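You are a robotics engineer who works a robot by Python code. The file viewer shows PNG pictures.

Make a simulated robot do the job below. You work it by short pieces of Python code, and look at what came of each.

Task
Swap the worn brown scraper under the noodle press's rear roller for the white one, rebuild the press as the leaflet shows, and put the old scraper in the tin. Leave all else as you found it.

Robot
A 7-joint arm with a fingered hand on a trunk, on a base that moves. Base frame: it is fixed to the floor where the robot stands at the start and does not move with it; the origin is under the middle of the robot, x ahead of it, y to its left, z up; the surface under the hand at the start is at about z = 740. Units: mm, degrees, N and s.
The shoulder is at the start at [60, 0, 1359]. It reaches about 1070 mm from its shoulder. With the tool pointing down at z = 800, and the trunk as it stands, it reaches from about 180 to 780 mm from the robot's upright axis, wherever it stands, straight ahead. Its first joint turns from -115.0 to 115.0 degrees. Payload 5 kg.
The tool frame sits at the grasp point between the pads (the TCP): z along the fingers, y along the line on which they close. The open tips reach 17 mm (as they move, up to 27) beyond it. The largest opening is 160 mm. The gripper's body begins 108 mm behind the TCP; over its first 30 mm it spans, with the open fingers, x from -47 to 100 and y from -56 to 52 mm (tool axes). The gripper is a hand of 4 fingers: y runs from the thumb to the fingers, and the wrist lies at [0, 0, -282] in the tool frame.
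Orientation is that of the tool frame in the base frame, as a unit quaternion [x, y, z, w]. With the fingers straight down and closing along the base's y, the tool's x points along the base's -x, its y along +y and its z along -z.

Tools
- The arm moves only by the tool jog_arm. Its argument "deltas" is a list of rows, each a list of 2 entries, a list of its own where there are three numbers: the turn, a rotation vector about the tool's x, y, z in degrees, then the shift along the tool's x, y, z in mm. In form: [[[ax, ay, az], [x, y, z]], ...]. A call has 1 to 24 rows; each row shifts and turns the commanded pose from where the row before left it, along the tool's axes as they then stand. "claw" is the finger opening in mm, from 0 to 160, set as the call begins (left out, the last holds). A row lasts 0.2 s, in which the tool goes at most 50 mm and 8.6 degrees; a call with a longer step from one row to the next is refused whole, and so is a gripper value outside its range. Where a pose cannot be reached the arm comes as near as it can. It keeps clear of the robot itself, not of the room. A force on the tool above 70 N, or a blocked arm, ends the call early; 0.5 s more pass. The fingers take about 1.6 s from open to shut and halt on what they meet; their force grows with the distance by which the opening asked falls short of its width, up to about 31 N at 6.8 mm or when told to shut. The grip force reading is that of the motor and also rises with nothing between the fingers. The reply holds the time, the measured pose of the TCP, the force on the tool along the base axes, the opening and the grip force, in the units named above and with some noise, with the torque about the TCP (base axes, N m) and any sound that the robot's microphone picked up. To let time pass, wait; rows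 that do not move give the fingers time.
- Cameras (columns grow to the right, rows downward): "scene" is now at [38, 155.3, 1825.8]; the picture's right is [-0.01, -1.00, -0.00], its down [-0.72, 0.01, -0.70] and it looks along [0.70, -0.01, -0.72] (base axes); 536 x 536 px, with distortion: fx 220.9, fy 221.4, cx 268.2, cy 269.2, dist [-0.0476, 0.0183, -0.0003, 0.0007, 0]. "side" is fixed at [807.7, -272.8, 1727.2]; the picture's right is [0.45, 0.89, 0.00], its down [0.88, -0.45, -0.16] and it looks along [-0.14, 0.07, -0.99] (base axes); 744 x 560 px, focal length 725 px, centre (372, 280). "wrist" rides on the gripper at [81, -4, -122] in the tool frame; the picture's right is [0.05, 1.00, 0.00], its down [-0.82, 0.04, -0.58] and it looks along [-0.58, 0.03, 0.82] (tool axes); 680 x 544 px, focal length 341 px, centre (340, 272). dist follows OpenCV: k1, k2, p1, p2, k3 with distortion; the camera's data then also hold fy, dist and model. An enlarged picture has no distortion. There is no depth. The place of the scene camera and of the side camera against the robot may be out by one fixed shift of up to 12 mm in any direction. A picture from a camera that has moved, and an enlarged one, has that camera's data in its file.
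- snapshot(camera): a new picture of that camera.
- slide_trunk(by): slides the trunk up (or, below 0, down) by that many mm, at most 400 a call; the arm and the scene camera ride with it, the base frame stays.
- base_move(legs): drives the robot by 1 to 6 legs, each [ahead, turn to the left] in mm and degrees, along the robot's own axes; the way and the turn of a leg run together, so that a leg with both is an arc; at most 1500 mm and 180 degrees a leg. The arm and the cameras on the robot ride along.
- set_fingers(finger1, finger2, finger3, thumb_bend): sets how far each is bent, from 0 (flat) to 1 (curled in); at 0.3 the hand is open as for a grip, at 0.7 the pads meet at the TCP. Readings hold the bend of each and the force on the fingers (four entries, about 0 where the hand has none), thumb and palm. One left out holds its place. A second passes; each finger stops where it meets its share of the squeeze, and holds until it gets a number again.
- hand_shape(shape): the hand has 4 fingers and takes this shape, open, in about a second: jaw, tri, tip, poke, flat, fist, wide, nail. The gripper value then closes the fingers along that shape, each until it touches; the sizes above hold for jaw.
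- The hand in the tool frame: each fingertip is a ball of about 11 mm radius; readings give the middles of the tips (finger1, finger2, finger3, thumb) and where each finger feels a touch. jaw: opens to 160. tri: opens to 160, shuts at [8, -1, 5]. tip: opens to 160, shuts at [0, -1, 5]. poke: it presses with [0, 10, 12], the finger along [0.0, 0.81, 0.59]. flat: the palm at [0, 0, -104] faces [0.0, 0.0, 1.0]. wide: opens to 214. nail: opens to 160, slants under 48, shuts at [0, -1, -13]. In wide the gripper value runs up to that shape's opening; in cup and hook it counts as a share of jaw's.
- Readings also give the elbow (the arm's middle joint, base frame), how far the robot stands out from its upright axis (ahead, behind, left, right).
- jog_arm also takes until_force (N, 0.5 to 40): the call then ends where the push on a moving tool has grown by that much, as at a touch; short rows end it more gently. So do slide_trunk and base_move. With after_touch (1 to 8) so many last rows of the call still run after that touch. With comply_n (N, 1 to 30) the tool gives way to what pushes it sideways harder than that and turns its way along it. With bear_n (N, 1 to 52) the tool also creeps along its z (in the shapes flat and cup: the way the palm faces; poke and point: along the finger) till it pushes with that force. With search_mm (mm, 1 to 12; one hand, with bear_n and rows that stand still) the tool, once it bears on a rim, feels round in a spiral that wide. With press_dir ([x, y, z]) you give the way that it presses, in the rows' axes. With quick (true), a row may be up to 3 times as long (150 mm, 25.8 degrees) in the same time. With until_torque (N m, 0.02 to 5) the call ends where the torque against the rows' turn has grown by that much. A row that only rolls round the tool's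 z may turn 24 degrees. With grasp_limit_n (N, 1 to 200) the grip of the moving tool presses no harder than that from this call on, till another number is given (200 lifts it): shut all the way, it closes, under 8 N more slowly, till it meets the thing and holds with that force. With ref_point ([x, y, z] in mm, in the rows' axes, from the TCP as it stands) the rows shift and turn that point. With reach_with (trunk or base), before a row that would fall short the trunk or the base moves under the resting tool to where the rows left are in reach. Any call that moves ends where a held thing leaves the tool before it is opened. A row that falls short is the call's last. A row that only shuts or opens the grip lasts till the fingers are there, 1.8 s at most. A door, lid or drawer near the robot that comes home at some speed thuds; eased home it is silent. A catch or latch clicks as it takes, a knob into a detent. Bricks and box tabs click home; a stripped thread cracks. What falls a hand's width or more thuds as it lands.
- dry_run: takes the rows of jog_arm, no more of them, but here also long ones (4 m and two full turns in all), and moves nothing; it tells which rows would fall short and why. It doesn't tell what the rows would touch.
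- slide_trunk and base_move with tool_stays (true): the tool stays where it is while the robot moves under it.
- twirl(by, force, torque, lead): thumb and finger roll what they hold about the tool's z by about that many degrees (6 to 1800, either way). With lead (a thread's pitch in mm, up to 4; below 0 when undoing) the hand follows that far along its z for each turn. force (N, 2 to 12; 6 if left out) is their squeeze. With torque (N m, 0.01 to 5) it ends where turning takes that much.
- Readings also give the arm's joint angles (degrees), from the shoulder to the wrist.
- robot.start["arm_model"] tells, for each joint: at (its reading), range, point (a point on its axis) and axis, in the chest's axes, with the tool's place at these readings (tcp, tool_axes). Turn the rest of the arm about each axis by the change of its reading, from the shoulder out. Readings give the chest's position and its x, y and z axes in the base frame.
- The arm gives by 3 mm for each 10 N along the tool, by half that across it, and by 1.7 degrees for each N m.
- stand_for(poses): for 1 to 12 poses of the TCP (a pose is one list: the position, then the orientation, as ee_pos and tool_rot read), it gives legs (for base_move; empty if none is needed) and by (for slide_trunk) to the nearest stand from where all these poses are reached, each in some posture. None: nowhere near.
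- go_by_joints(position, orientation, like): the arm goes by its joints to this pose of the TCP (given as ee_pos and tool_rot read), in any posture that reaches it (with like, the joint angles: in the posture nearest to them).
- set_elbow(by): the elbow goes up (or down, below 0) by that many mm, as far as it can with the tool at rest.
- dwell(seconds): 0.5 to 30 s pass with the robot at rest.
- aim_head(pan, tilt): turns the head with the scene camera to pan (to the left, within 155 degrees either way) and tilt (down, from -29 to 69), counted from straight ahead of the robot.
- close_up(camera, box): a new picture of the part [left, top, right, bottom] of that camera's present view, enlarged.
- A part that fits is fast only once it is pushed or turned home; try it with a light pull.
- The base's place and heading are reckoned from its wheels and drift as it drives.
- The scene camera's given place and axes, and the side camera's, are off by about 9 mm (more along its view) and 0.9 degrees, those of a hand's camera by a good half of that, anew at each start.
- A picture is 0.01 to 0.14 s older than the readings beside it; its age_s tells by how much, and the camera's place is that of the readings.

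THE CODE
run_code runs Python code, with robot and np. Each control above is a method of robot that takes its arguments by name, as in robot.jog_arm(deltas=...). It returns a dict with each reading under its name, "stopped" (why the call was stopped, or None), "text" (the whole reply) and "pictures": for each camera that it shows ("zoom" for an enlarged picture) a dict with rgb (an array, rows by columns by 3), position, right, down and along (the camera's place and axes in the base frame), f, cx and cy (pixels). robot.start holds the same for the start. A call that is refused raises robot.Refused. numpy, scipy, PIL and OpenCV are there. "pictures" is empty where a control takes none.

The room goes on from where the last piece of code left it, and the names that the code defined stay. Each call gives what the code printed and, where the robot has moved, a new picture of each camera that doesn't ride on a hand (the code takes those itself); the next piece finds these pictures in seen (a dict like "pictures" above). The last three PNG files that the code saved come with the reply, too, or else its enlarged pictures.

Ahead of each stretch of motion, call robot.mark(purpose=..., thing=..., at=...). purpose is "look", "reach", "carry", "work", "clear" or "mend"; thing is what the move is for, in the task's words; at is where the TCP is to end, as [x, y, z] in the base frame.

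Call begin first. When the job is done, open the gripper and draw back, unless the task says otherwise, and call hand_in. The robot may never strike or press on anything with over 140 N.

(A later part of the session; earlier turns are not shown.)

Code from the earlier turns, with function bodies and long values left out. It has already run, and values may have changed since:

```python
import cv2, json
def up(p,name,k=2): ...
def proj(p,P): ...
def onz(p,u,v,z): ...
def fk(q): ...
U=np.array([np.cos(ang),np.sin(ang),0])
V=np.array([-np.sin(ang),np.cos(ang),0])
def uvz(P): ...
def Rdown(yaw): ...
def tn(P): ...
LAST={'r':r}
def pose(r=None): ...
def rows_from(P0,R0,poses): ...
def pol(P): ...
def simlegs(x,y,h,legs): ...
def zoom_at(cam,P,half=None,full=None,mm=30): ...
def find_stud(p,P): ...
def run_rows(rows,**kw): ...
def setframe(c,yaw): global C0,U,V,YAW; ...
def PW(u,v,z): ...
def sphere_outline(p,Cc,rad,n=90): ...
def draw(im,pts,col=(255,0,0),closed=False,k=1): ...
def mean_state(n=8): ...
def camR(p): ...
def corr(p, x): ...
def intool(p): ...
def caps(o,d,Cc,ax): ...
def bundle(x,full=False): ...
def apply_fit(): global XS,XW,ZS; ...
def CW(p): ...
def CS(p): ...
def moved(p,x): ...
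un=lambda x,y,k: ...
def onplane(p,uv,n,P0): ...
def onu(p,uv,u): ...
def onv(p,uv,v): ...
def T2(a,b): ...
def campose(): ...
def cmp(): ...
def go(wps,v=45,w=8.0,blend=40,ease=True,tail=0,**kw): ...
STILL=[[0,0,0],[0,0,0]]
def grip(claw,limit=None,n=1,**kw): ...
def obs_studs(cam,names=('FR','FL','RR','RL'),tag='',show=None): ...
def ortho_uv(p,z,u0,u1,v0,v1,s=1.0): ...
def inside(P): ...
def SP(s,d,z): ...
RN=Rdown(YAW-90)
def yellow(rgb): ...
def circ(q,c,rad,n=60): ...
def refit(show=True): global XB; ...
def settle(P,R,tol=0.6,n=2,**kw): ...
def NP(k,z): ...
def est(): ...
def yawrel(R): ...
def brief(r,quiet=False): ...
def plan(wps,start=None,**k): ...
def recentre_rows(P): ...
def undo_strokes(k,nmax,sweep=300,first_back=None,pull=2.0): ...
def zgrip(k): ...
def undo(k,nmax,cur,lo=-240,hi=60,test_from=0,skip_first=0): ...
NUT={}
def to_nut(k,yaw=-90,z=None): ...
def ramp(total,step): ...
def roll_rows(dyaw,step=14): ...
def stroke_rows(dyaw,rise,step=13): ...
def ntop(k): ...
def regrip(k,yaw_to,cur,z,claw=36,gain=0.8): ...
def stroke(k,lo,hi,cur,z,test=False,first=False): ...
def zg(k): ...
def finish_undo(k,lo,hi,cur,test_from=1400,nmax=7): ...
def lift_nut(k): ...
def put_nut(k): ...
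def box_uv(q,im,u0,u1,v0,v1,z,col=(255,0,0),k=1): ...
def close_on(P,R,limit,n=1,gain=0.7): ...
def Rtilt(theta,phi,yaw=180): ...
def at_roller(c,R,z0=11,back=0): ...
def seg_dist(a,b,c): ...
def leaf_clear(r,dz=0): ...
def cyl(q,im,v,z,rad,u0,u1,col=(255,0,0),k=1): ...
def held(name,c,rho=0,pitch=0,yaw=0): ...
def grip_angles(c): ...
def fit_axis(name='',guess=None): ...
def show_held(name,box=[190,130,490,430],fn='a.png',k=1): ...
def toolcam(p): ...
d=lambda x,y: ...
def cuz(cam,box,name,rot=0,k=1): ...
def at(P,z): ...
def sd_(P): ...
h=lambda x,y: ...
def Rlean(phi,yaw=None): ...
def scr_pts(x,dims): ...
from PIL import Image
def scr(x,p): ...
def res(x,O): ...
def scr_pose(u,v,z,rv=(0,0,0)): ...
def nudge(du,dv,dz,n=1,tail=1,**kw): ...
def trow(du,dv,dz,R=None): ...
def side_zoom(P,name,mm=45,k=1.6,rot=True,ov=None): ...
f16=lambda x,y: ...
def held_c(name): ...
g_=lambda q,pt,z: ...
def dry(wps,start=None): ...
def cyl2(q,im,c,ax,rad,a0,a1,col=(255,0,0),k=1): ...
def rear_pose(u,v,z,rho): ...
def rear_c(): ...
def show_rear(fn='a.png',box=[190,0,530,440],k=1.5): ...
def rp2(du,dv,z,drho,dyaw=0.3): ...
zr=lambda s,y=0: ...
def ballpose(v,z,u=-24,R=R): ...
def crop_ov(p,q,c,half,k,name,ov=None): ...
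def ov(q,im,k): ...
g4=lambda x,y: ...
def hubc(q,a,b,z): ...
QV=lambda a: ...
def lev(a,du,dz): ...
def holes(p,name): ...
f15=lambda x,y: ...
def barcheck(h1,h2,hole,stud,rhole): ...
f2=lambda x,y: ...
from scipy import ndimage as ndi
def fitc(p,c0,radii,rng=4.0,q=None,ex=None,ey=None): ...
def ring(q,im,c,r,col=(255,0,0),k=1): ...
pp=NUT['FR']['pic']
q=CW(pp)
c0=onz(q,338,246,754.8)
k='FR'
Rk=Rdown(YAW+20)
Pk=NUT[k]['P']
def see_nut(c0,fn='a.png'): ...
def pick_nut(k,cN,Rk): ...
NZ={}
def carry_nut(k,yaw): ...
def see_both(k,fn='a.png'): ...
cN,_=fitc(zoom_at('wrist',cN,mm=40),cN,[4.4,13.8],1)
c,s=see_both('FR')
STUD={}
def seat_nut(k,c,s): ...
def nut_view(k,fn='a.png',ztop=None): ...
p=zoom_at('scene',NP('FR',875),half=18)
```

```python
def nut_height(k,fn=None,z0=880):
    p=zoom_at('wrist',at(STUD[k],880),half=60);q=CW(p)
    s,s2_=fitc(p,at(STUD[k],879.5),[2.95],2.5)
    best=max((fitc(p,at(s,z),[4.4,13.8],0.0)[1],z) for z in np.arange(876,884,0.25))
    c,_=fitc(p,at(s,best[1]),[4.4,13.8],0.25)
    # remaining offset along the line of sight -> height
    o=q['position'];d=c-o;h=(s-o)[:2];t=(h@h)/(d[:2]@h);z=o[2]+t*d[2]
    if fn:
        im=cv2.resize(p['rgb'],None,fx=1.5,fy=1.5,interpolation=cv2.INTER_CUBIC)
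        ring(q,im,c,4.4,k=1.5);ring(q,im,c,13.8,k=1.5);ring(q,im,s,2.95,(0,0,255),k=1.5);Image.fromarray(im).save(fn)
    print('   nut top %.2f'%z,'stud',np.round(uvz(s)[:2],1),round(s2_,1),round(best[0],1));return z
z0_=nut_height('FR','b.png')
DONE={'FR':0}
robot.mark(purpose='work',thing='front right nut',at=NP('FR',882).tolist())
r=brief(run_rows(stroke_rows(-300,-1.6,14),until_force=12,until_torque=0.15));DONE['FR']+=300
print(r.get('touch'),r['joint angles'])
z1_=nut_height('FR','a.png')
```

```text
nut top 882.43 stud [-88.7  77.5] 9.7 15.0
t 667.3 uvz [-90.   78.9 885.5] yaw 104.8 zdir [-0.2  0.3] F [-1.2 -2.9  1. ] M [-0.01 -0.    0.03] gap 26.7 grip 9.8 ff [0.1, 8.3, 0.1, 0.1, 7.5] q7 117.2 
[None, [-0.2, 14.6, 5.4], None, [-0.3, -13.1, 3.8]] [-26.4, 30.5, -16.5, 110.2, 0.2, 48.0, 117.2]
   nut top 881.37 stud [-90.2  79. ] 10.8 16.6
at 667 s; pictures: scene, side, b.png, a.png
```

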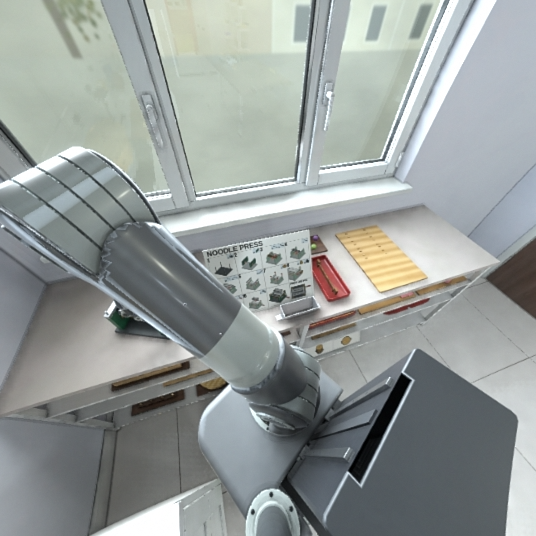

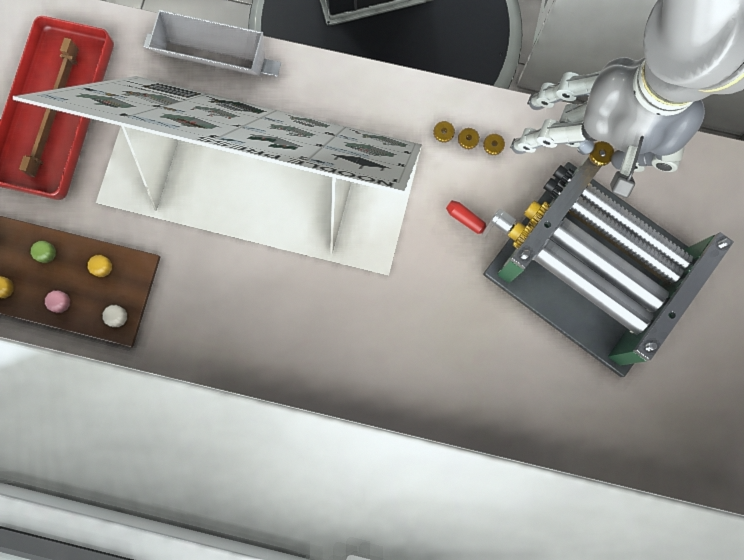

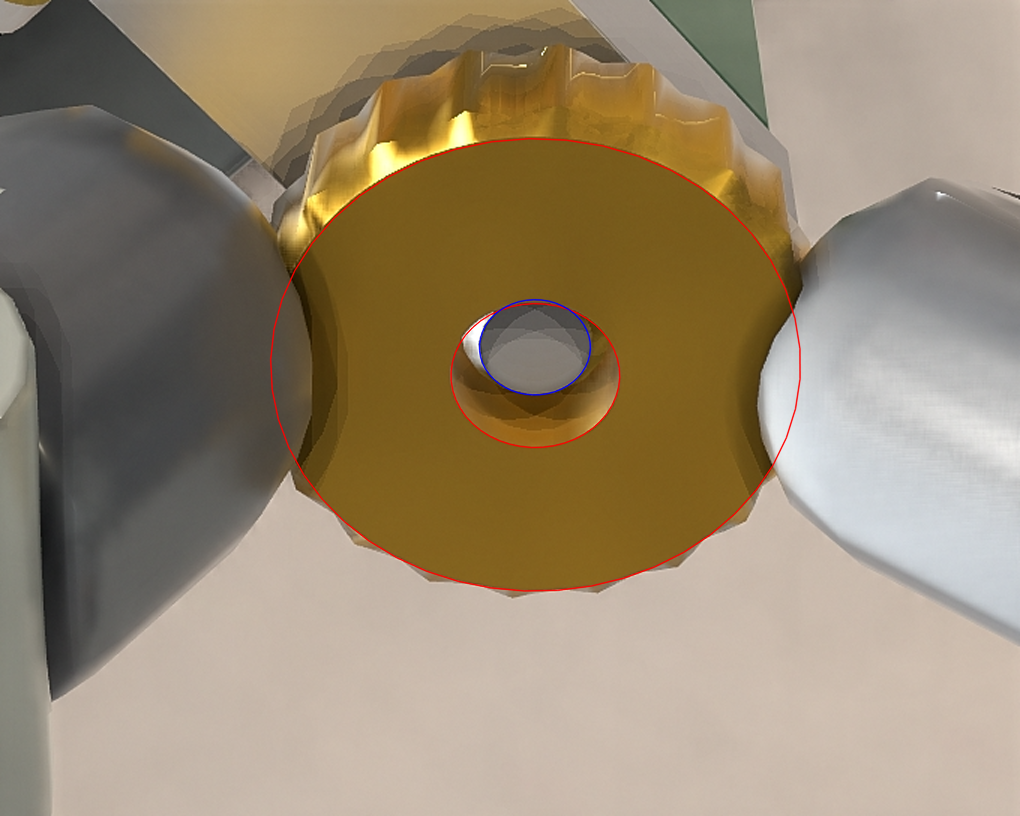

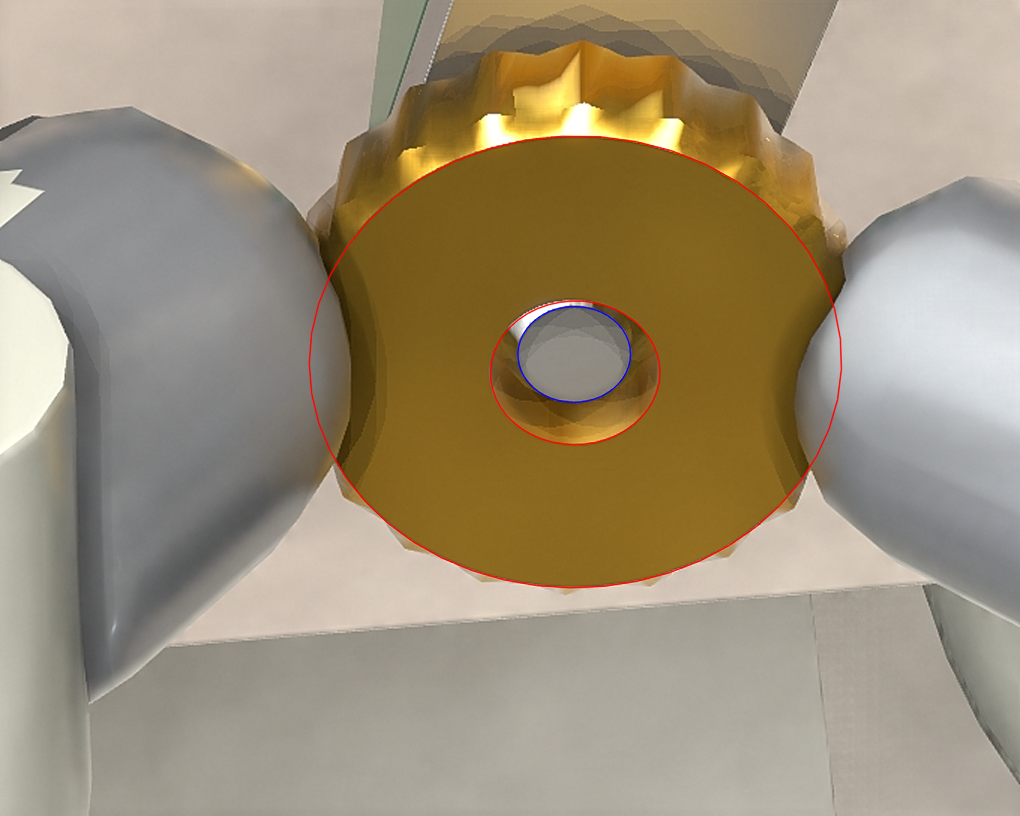

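```python
def screw(k,hi,lo,cur,z,drop=0.5,limit=10,tq=0.15,step=14,tail=0):
    r=regrip(k,hi,cur,z)
    if r['stopped']: return None
    P0,R0=est();e=(NP(k,z)-P0)*0.7
    rows=(rows_from(P0,R0,[(P0+e,R0)]) if np.linalg.norm(e)>0.6 else [])+[STILL]
    r=brief(robot.jog_arm(deltas=rows,claw=0,grasp_limit_n=limit),True)
    if not 18<r['finger_gap']<29: print('gap',r['finger_gap']);return None
    r=brief(run_rows(stroke_rows(lo-hi,-drop,step)+[STILL]*tail,until_force=12,until_torque=tq))
    y=yawrel(LAST['R']);y+=360*round((lo-y)/360) if not r['stopped'] else 0
    if r['stopped'] and y>hi+5: y-=360
    DONE[k]+=hi-y
    return y
cur_=-255
for i in range(3):
    y=screw('FR',45,-255,cur_,885.3,0.6)
    if y is None: break
    cur_=y;zt=nut_height('FR','a.png')
    if LAST['r']['stopped']: break
print(DONE,cur_)
```

```text
t 678.9 uvz [-89.7  78.3 884.7] yaw 104.9 zdir [-0.  0.] F [ 3.2 -1.8  0. ] M [-0.03 -0.03  0.05] gap 24.7 grip 10.3 ff [0.0, 7.6, 0.0, 0.0, 10.0] q7 118.0 
   nut top 880.41 stud [-89.4  77.8] 11.2 16.5
t 691.0 uvz [-89.7  78.3 883.9] yaw 105.1 zdir [0.1 0.1] F [2.3 2.6 0.3] M [ 0.01 -0.05  0.02] gap 23.1 grip 9.8 ff [0.0, 7.7, 0.1, 0.1, 10.2] q7 117.0 
   nut top 879.41 stud [-88.9  77.9] 11.2 15.4
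t 702.8 uvz [-89.   77.4 885.8] yaw 105.1 zdir [-0.  -0.2] F [0.  0.  1.3] M [ 0.03 -0.03  0.04] gap 23.9 grip 10.0 ff [0.0, 7.9, 0.0, 0.0, 8.1] q7 117.3 
   nut top 878.46 stud [-88.7  78.7] 10.6 16.3
{'FR': np.float64(1200.0121192132456)} -254.92077446830933
at 703 s; pictures: scene, side, a.png
```

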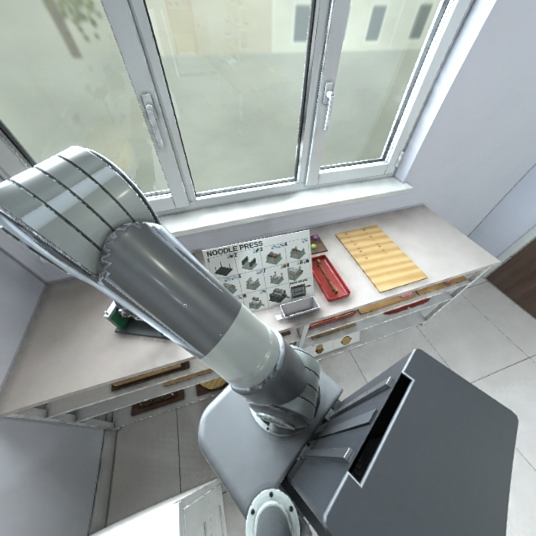

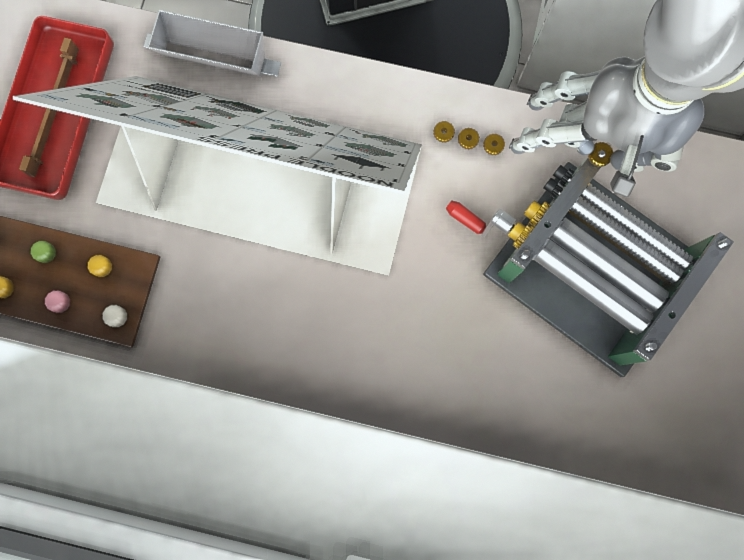

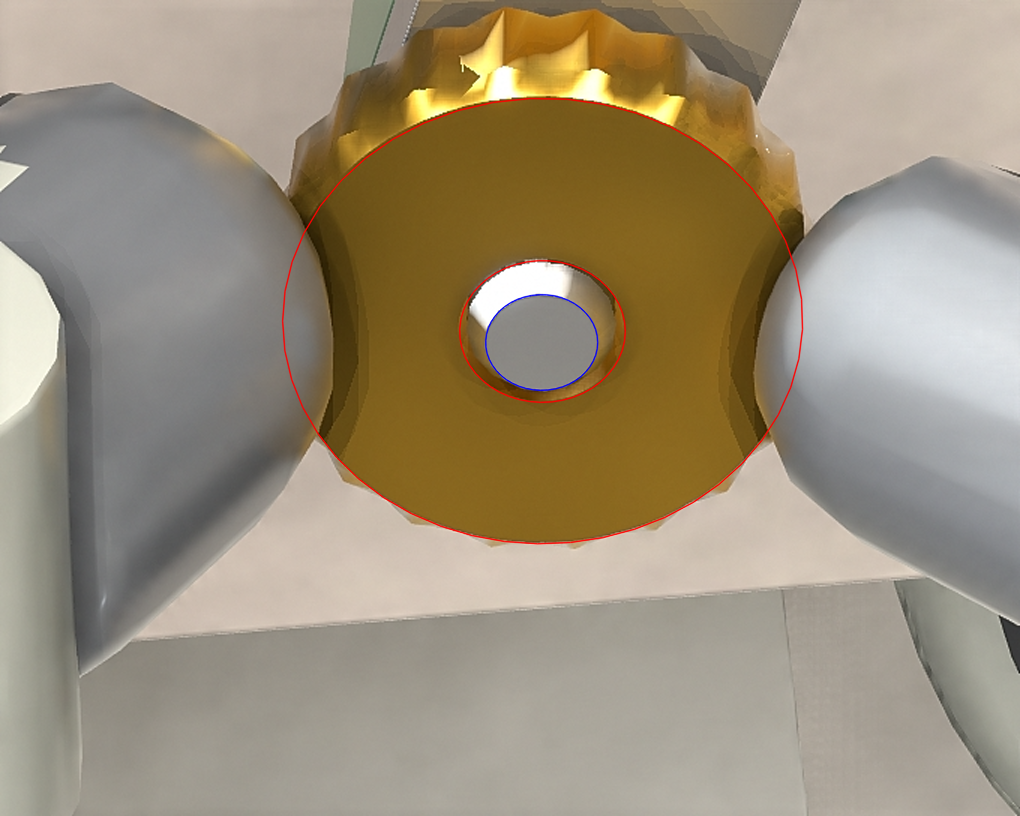

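```python
print(robot.start['arm_model']['range'])
y=screw('FR',45,-228,cur_,885.3,0.4,tq=0.12);cur_=y;zt=nut_height('FR')
def tighten(k,cur,span=64,z=881.7,limit=14,tq=0.22,start=None):
    start=cur if start is None else start
    r=regrip(k,start,cur,z)
    P0,R0=est();e=(NP(k,z)-P0)*0.7
    rows=(rows_from(P0,R0,[(P0+e,R0)]) if np.linalg.norm(e)>0.6 else [])+[STILL]*2
    r=brief(robot.jog_arm(deltas=rows,claw=0,grasp_limit_n=limit),True)
    assert 18<r['finger_gap']<30
    n=int(np.ceil(span/5.0))
    r=brief(robot.jog_arm(deltas=[[[0,0,span/n],[0,0,0]]]*n+[STILL],until_torque=tq,until_force=12))
    y=yawrel(LAST['R']);y+=360*round((start-y)/360);DONE[k]+=start-y
    print('   turned',round(start-y),'total',round(DONE[k]));return y
if y is not None and -240<y<-220:
    cur_=tighten('FR',cur_);zt=nut_height('FR','a.png')
```

```text
[[-112.0, 112.0], [-18.0, 155.0], [-147.0, 147.0], [2.0, 147.0], [-164.0, 164.0], [-164.0, 164.0], [-172.0, 172.0]]
t 714.1 uvz [-88.8  77.3 884.8] yaw 131.7 zdir [-0.1 -0.1] F [-0.1 -0.9  2.2] M [ 0.04 -0.02  0.05] gap 25.5 grip 10.1 ff [0.0, 8.2, 0.1, 0.0, 8.0] q7 95.1 
   nut top 877.33 stud [-88.  79.] 11.0 16.5
t 720.2 uvz [-89.   78.  882.2] yaw 68.3 zdir [-0.3 -0.1] F [-1.1  1.6  0.2] M [0.03 0.04 0.13] gap 23.9 grip 14.2 ff [0.0, 12.6, 0.0, 0.0, 10.5] q7 148.1 
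   turned 63 total 1537
   nut top 877.19 stud [-88.7  79.2] 10.2 18.1
at 720 s; pictures: scene, side, a.png
```

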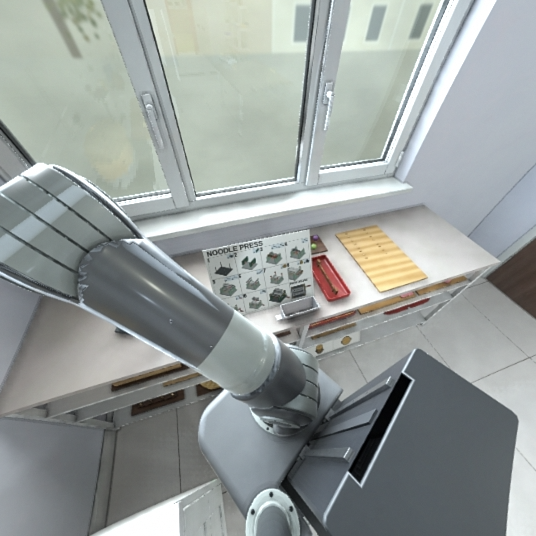

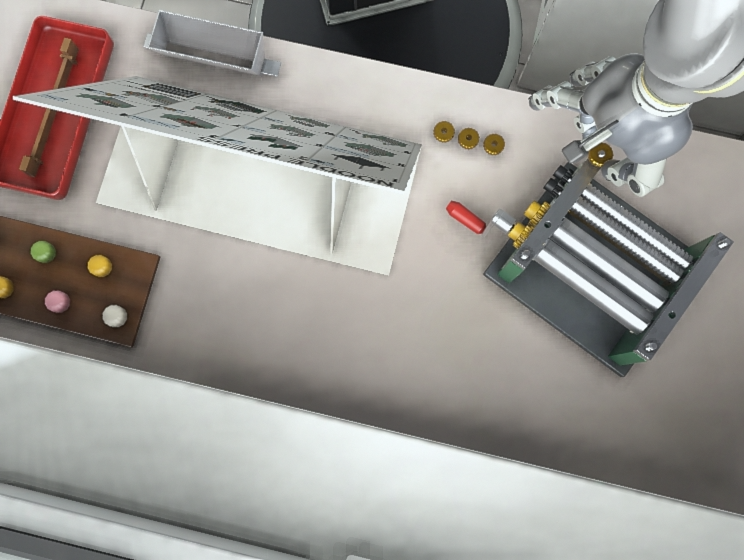

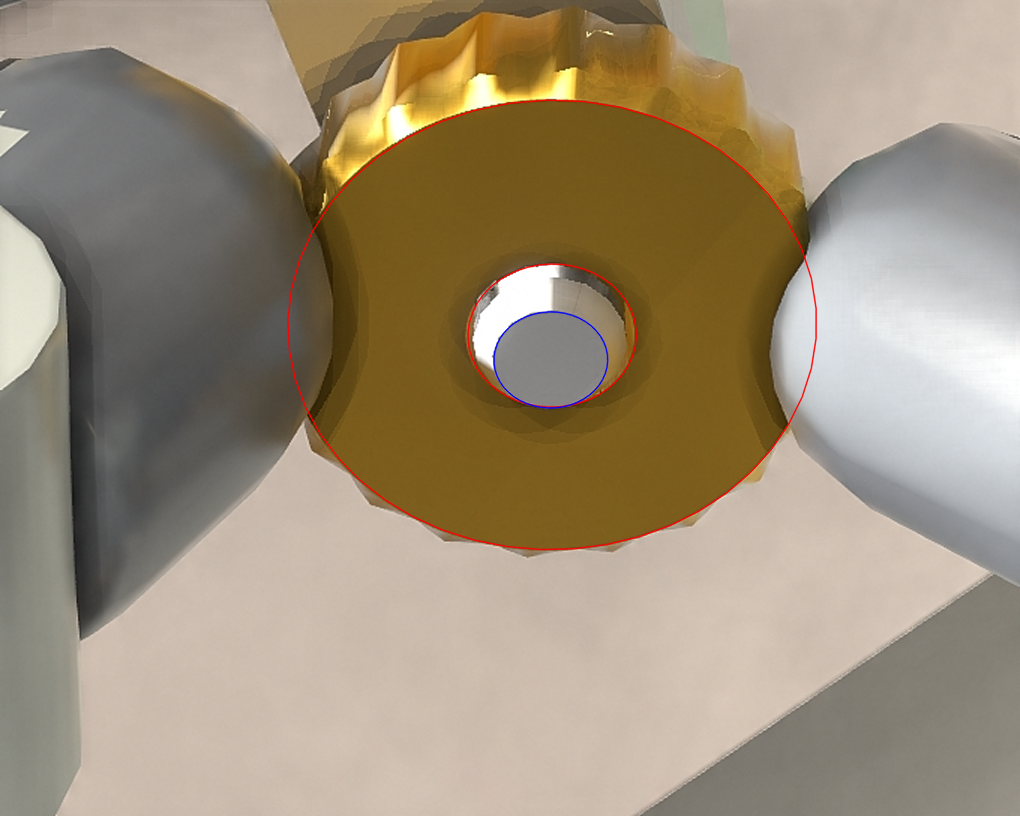

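```python
def knurl(k,fn=None):
    p=zoom_at('wrist',at(STUD[k],878),half=60);q=CW(p);s,_=fitc(p,at(STUD[k],879.5),[2.95],2.5);c=at(s,877.0)
    d=(c-q['position'])[:2];a0=np.arctan2(d[1],d[0]);t=a0+np.radians(np.arange(-45,45.1,0.5))
    rad=np.arange(13.0,16.0,0.05);im=p['rgb'].astype(float);prof=[]
    for a in t:
        Ps=c+np.outer(rad,[np.cos(a),np.sin(a),0]);dd=Ps-q['position'];z=dd@q['along'];x=q['cx']+q['f']*(dd@q['right'])/z;y=q['cy']+q['f']*(dd@q['down'])/z
        v=np.stack([ndi.map_coordinates(im[...,i],[y,x],order=1,mode='nearest') for i in range(3)],-1)
        prof.append(np.clip(((v[:,0]-v[:,2])/(v[:,0]+1)-0.25)/0.3,0,1).sum()*0.05)
    prof=np.array(prof);prof-=np.polyval(np.polyfit(t-a0,prof,2),t-a0)
    amp={n:abs((prof*np.exp(1j*n*t)).mean()) for n in range(16,27)}
    n=NT or max(amp,key=amp.get);ph=np.degrees(np.angle((prof*np.exp(1j*n*t)).mean()))/n
    print('   knurl n',n,'phase %.1f'%ph,'amp %.2f'%amp[n],'yaw %.1f'%yawrel(est()[1]));return ph
NT=None
k0=knurl('FR')
for i in range(3):
    r=brief(robot.jog_arm(deltas=[[[0,0,2.5],[0,0,0]]]*2+[STILL]*3,until_torque=0.25));DONE['FR']+=5;cur_-=5
    knurl('FR')
    if r['wrist_torque'][2]>0.2 or r['stopped']: break
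```

```text
knurl n 19 phase -3.0 amp 0.06 yaw 68.3
t 721.3 uvz [-88.9  77.8 882.1] yaw 63.3 zdir [-0.  -0.2] F [-1.6 -0.1  0.2] M [-0.02  0.05  0.13] gap 23.9 grip 14.2 ff [0.1, 12.0, 0.0, 0.0, 10.6] q7 151.9 
   knurl n 20 phase -1.2 amp 0.06 yaw 63.3
t 722.4 uvz [-89.   77.8 882.3] yaw 58.5 zdir [-0.1  0. ] F [-0.5  0.3  0.2] M [0.01 0.   0.12] gap 23.9 grip 14.0 ff [0.0, 11.6, 0.0, 0.1, 10.6] q7 155.8 
   knurl n 20 phase -5.6 amp 0.06 yaw 58.5
t 723.5 uvz [-88.7  77.7 882.3] yaw 53.4 zdir [-0.3 -0. ] F [-1.2 -0.2 -0. ] M [0.   0.03 0.15] gap 23.6 grip 13.9 ff [0.0, 11.8, 0.0, 0.0, 10.6] q7 159.9 
   knurl n 20 phase 8.4 amp 0.06 yaw 53.4
at 724 s; pictures: scene, side, 1329_zoom.png, 1334_zoom.png, 1339_zoom.png
```

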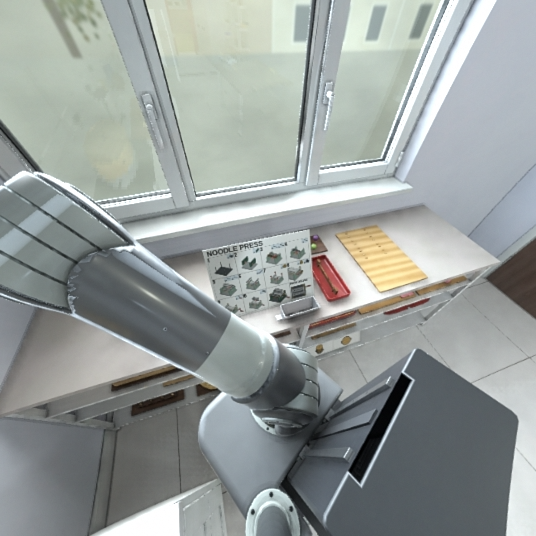

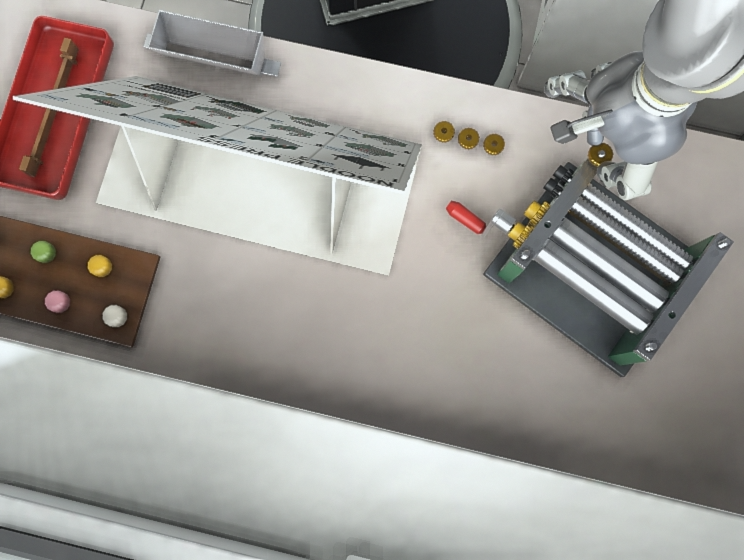

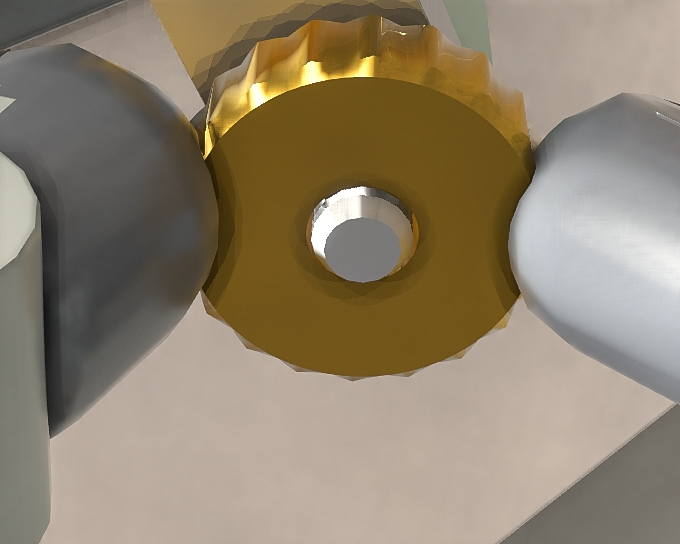

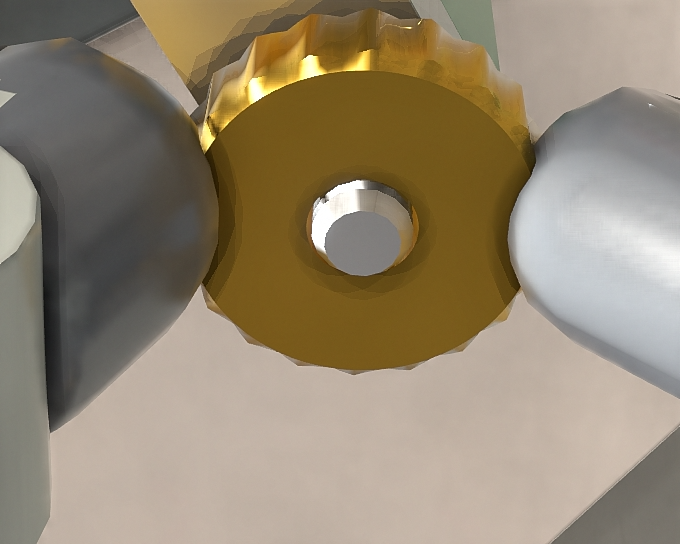

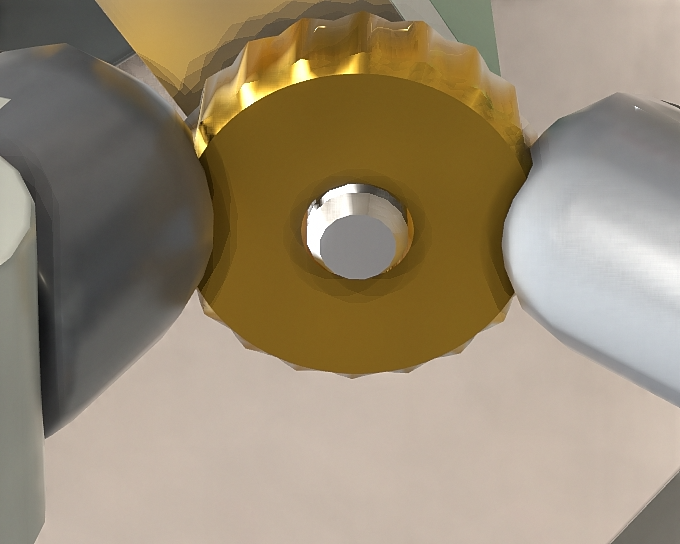

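```python
NT=20
r=regrip('FR',-232,cur_,881.7);cur_=-232
P0,R0=est();e=(NP('FR',881.7)-P0)*0.7
r=brief(robot.jog_arm(deltas=(rows_from(P0,R0,[(P0+e,R0)]) if np.linalg.norm(e)>0.6 else [])+[STILL]*2,claw=0,grasp_limit_n=14))
knurl('FR')
r=brief(robot.jog_arm(deltas=[[[0,0,4.5],[0,0,0]]]*13+[STILL]*2,until_torque=0.24,until_force=12))
y=yawrel(LAST['R'])-360;print('turned',cur_-y);DONE['FR']+=cur_-y;cur_=y
knurl('FR');zt=nut_height('FR','a.png');print(r['text'][:600])
```

```text
t 728.3 uvz [-90.3  78.7 881.1] yaw 127.6 zdir [-0.  -0.2] F [0.2 0.4 0. ] M [0.04 0.04 0.08] gap 25.2 grip 14.4 ff [0.0, 10.4, 0.0, 0.0, 11.3] q7 98.8 
   knurl n 20 phase 8.8 amp 0.05 yaw 127.6
t 732.2 uvz [-90.6  78.9 882.8] yaw 69.4 zdir [ 0.4 -0.1] F [ 1.2  0.7 -0.2] M [-0.04 -0.05  0.16] gap 23.3 grip 13.6 ff [0.1, 11.0, 0.0, 0.1, 12.7] q7 147.6 
turned 58.64811971690159
   knurl n 20 phase -1.4 amp 0.05 yaw 69.4
   nut top 877.12 stud [-89.1  80. ] 10.2 18.4
time: 732.2
ee_pos: [673.9, 102.7, 882.3]
tool_rot: [0.731, -0.683, 0.003, -0.003]
contact_force: [2.1, 0.8, 0.0]
mean force: [0.79, 1.11, -0.18]
wrist_torque: [-0.02, -0.06, 0.16]
finger_gap: 23.3
finger_force: 13.6
shape: tip
bend: [0.27, 0.65, 0.18, 0.64]
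finger forces: [0.1, 11.0, 0.0, 0.1, 12.7, 0.0]
fingertips: [[29.5, 95.7, 4.8], [0.0, 20.1, 5.4], [-30.2, 102.2, 0.6], [0.0, -25.2, 4.5]]
touch: [-, [-0.7, 13.0, 6.3], -, [-0.1, -15.2, 5.5]]
joint angles: [-32.7, 31.5, -24.4, 111.0, 6.8, 47.8, 147.6]
elbow: [391.9, 168.0, 1437.1]
joints allow a turn about the tool's z of: [100.0, -360.0]
t
at 732 s; pictures: scene, side, a.png
```

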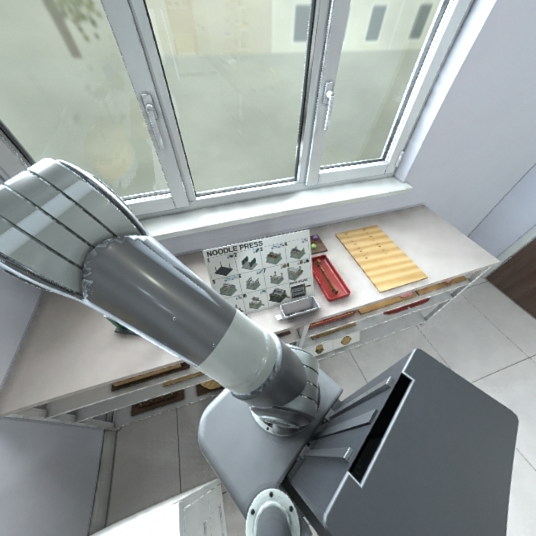

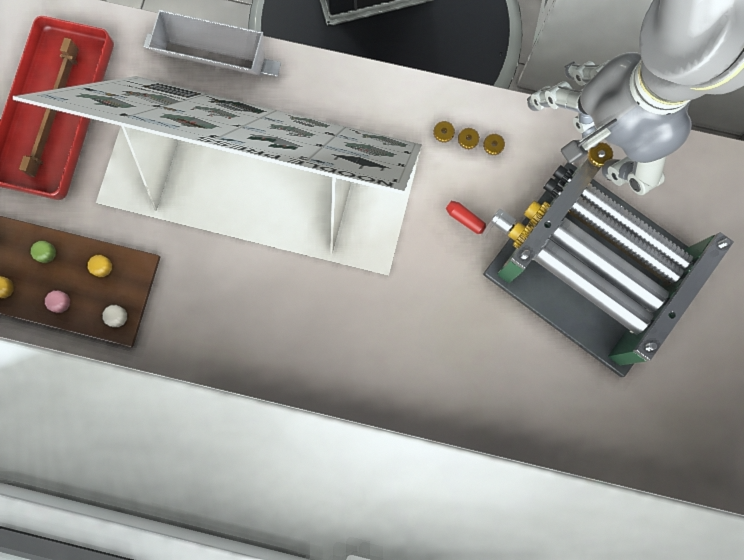

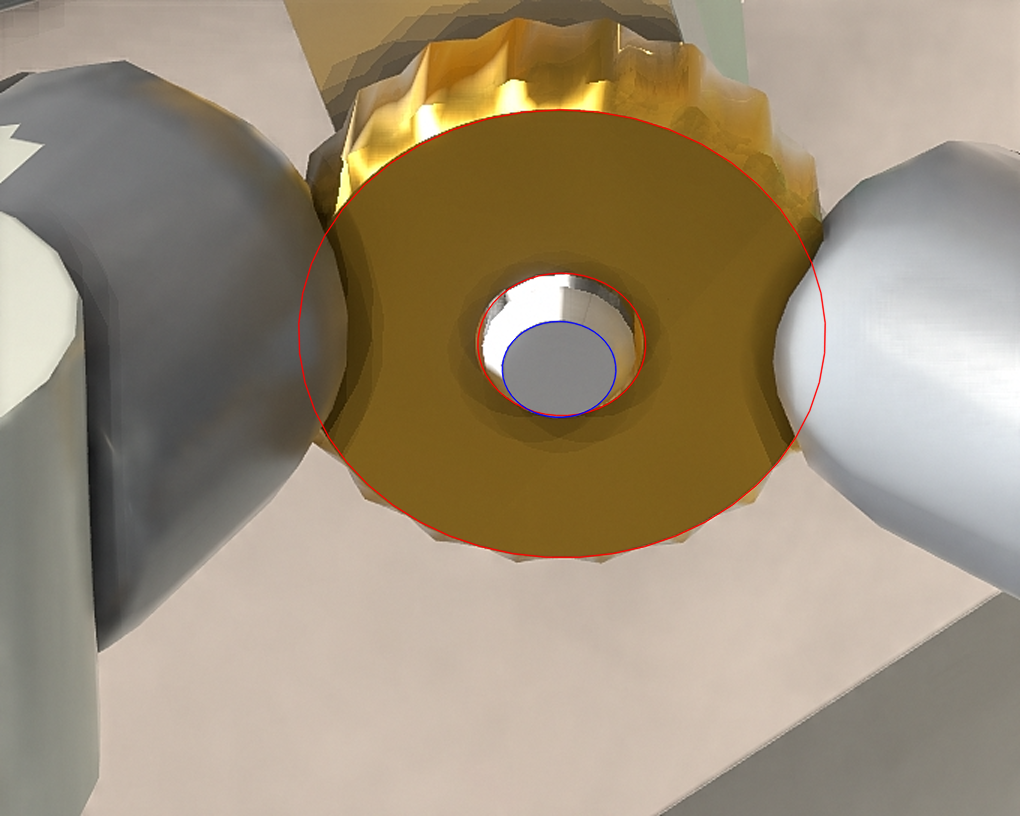

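```python
k0=knurl('FR')
r=brief(robot.jog_arm(deltas=[[[0,0,3.5],[0,0,0]]]*2+[STILL]*2,until_torque=0.25));cur_-=7
k1=knurl('FR');print((k1-k0+9)%18-9)
```

```text
knurl n 20 phase -1.4 amp 0.05 yaw 69.4
t 733.1 uvz [-90.7  78.4 882. ] yaw 62.7 zdir [-0.  -0.4] F [ 2.3 -0.2  0.2] M [-0.02 -0.    0.24] gap 23.8 grip 14.2 ff [0.0, 12.0, 0.0, 0.1, 14.4] q7 153.3 
   knurl n 20 phase -1.8 amp 0.06 yaw 62.7
-0.40229789862932464
at 733 s; pictures: scene, side, 1360_zoom.png, 1365_zoom.png
```

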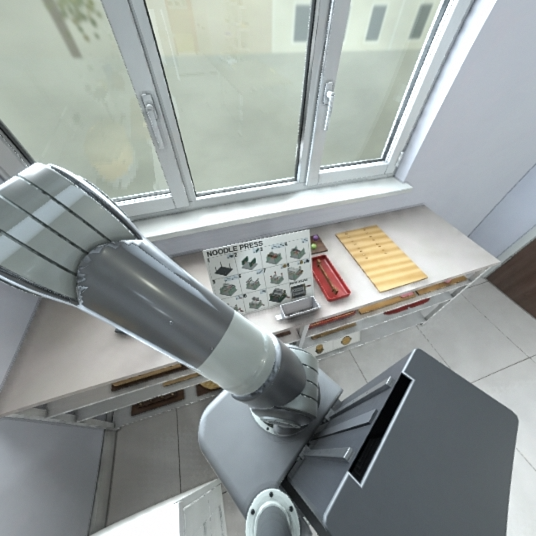

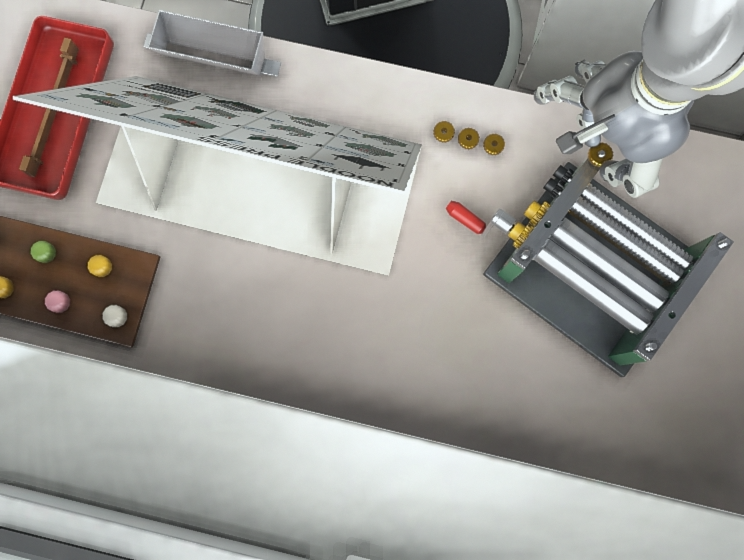

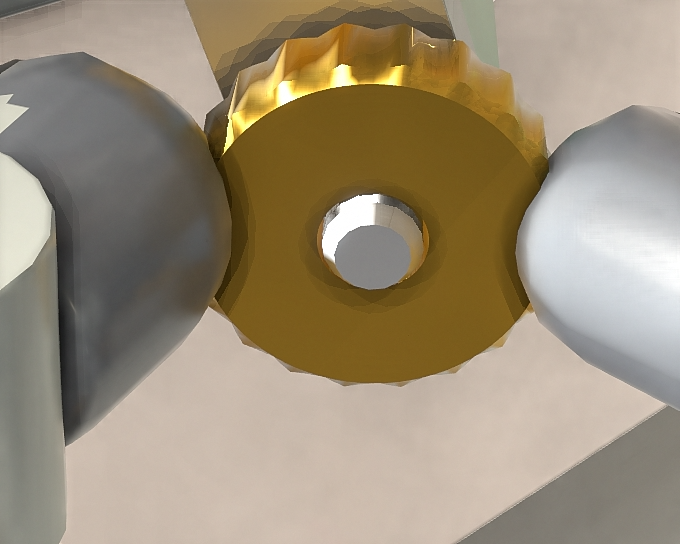

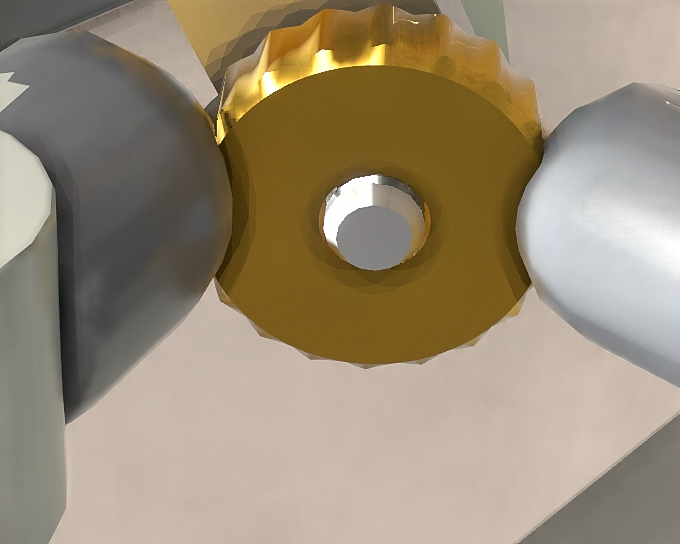

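```python
NAME={'FR':'front right nut','FL':'front left nut','RR':'rear right nut','RL':'rear left nut'}
def fetch_nut(k,cur,kfrom,yaw=23):
    P0,R0=est();Pk=NUT[k]['P'];Rk=Rdown(YAW+yaw)
    robot.mark(purpose='clear',thing=NAME[kfrom],at=at(P0,905).tolist())
    r=brief(robot.jog_arm(deltas=[STILL,trow(0,0,6,R0),trow(0,0,14,R0)],claw=40),True)
    robot.mark(purpose='reach',thing=NAME[k],at=Pk.tolist())
    via=SP(150,95,932);f=lambda a:Rdown(YAW+cur+(yaw-cur)*a)
    wps=[(at(P0+(via-P0)*0.15,930),f(0.1)),(at(P0+(via-P0)*0.6,932),f(0.4)),(via,f(0.7)),(at(Pk,905),f(0.93)),(at(Pk,850),Rk),(at(Pk,788),Rk)]
    r=go(wps,v=40,w=8.4,blend=15,tail=1)
    assert not r['stopped']
    p=zoom_at('wrist',at(Pk,754.8),mm=40);c,s_=fitc(p,at(Pk,754.8),[4.4,13.8],5);q=CW(p);im=p['rgb'].copy()
    ring(q,im,c,4.4);ring(q,im,c,13.8);Image.fromarray(im).save('b.png');print('nut',np.round(uvz(c),2),round(s_,2))
    assert s_>13
    return c,Rk
P0,R0=est()
for hi,lo in((45,-300),(35,-295),(30,-295)):
    print(hi,lo);rr=dry([(at(P0,930),R0),(at(P0,930),Rdown(YAW-200)),(at(P0,930),Rdown(YAW-90)),(SP(64,88,900),Rdown(YAW+20)),(NP('RL',930),Rdown(YAW+hi)),(NP('RL',885),Rdown(YAW+hi))])
cN,Rk=fetch_nut('RL',cur_,'FR')
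pick_nut('RL',cN,Rk)
r=carry_nut('RL',35)
print(r['joint angles'],r["joints allow a turn about the tool's z of"])
c,s=see_both('RL')
```

```text
45 -300
would fall short: row 5 (row 5: joint 7 at its end (1 is at the shoulder); short by 8.0 mm and 1.0 degrees; another posture of the arm reaches the last pose; with reach_with the robot looks for a place from which the rows are in reach)
fingertips at the last pose, as now bent (base frame): [[803.0, 39.0, 879.0], [883.0, 41.0, 878.0], [817.0, 98.0, 883.0], [926.0, 24.0, 880.0]]
35 -295
every row is in reach
fingertips at the last pose, as now bent (base frame): [[806.0, 56.0, 879.0], [884.0, 44.0, 878.0], [830.0, 112.0, 883.0], [924.0, 20.0, 880.0]]
30 -295
every row is in reach
fingertips at the last pose, as now bent (base frame): [[808.0, 65.0, 879.0], [885.0, 45.0, 878.0], [837.0, 118.0, 883.0], [923.0, 18.0, 880.0]]
t 744.6 uvz [-243.2   47.8  785.5] yaw 22.9 zdir [0.1 0.1] F [-0.1 -0.6 -0.6] M [ 0.03  0.01 -0.03] gap 39.6 grip 0.0 ff [0.0, 0.1, 0.1, 0.1, 0.0] q7 -126.4 
nut [-242.6    44.09  754.8 ] 15.46
t 745.3 uvz [-242.5   44.5  771.9] yaw 22.9 zdir [0.1 0.1] F [-0.2  0.5  0.2] M [ 0.   -0.02  0.  ] gap 39.6 grip 0.1 ff [0.1, 0.0, 0.0, 0.0, 0.1] q7 -125.0 
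t 746.3 uvz [-243.3   45.9  761.1] yaw 22.9 zdir [0.2 0.1] F [ 0.3  0.5 -0.4] M [ 0.04  0.02 -0.02] gap 39.6 grip 0.0 ff [0.0, 0.1, 0.0, 0.0, 0.0] q7 -123.2 
t 747.6 uvz [-242.9   45.1  762.1] yaw 22.8 zdir [0.1 0. ] F [-0.  -0.2 -0. ] M [ 0.01 -0.    0.01] gap 22.6 grip 9.8 ff [0.0, 7.9, 0.2, 0.1, 7.4] q7 -123.3 
   touch [None, [-247.9, 57.9, 755.1], None, [-236.8, 32.1, 754.6]]
t 751.4 uvz [ 89.6 -75.2 926.1] yaw 35.4 zdir [-0.4 -0. ] F [-0.2 -0.5 -0.5] M [-0.02 -0.   -0.02] gap 22.0 grip 9.8 ff [0.0, 8.2, 0.0, 0.1, 7.6] q7 -171.5 
[3.3, 61.5, 27.7, 48.3, -51.4, 89.3, -171.5] [360.0, 0.0]
nut [ 89.27 -75.08 918.75] 12.0 in tool [0.1 0.3 7.3] stud [ 87.03 -81.66 879.5 ] 6.3
at 751 s; pictures: scene, side, b.png, a.png
```

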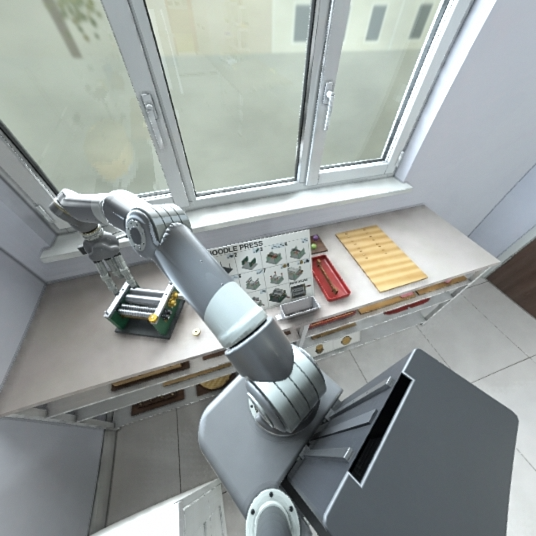

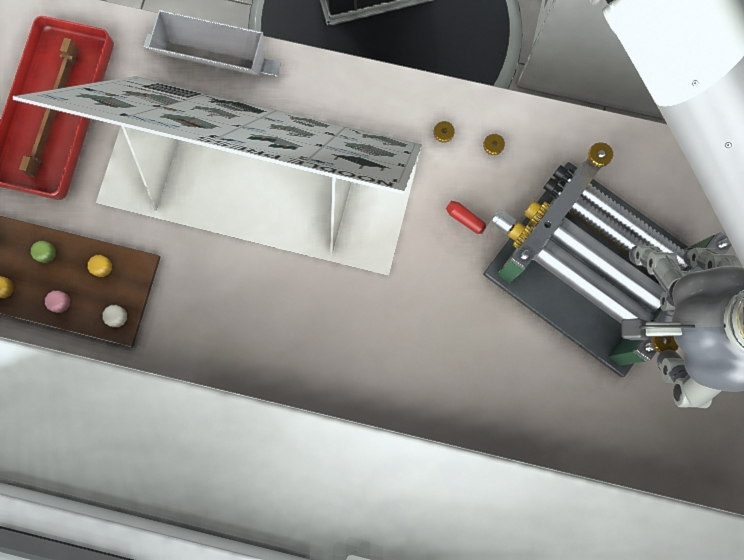

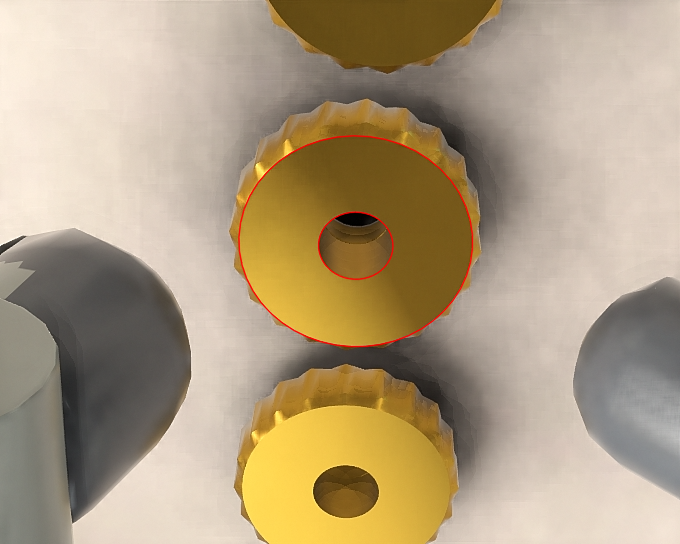

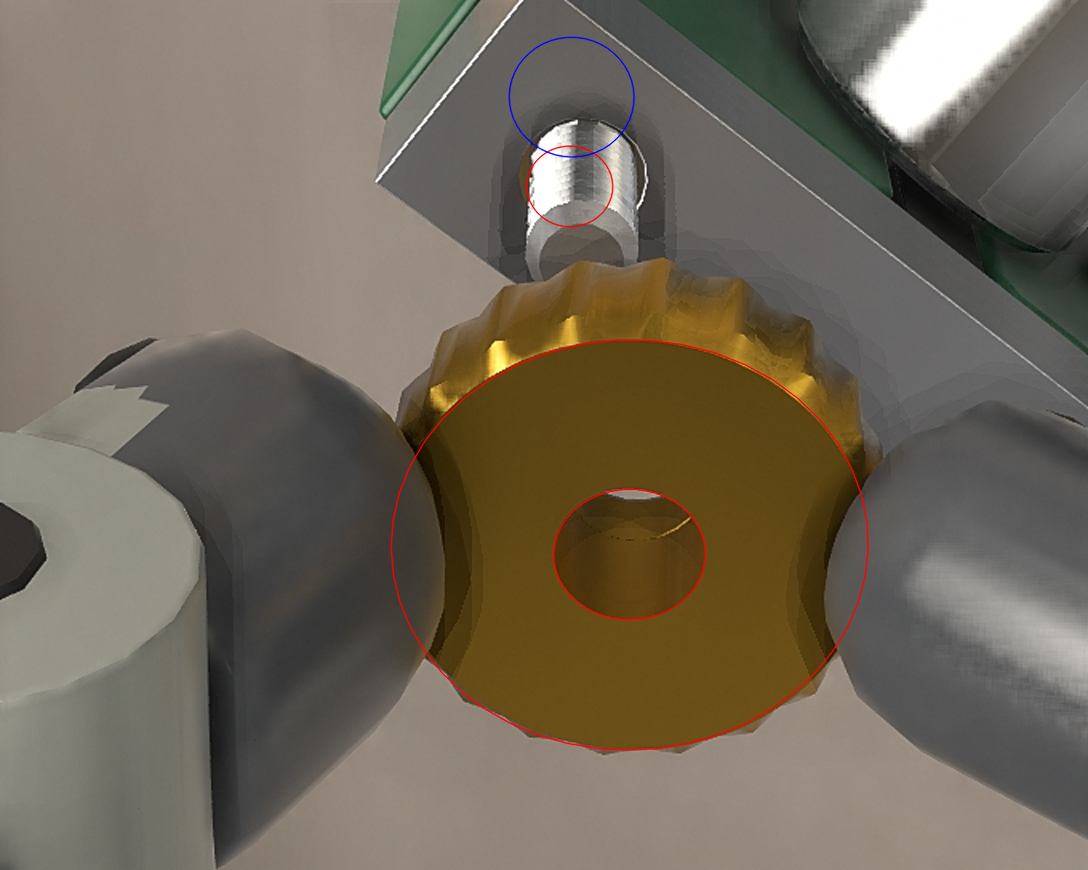

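```python
def see_both(k,fn='a.png',guess=None):
    P,R=est();c0=at(P-R[:,1]*0.5,P[2]-NZ[k]);p=zoom_at('wrist',(c0+NP(k,879.5))/2,half=70);q=CW(p)
    c,s1_=fitc(p,c0,[4.4,13.8],4)
    s0=NP(k,879.5) if guess is None else onz(q,guess[0]/1.6,guess[1]/1.6,879.5)
    s,s2_=fitc(p,s0,[2.95],2.0 if guess is None else 0.75);im=cv2.resize(p['rgb'],None,fx=1.6,fy=1.6,interpolation=cv2.INTER_CUBIC)
    ring(q,im,c,4.4,k=1.6);ring(q,im,c,13.8,k=1.6);ring(q,im,s,2.95,k=1.6);ring(q,im,at(s,863.3),4.6,(0,0,255),k=1.6);Image.fromarray(im).save(fn)
    print('nut',np.round(uvz(c),2),round(s1_,1),'in tool',np.round(R.T@(c-P),1),'stud',np.round(uvz(s),2),round(s2_,1));return c,s
c,s=see_both('RL',guess=(581,266))
```

```text
nut [ 89.24 -75.06 918.75] 12.4 in tool [0.1 0.3 7.3] stud [ 90.91 -77.52 879.5 ] 6.1
at 751 s; pictures: a.png
```

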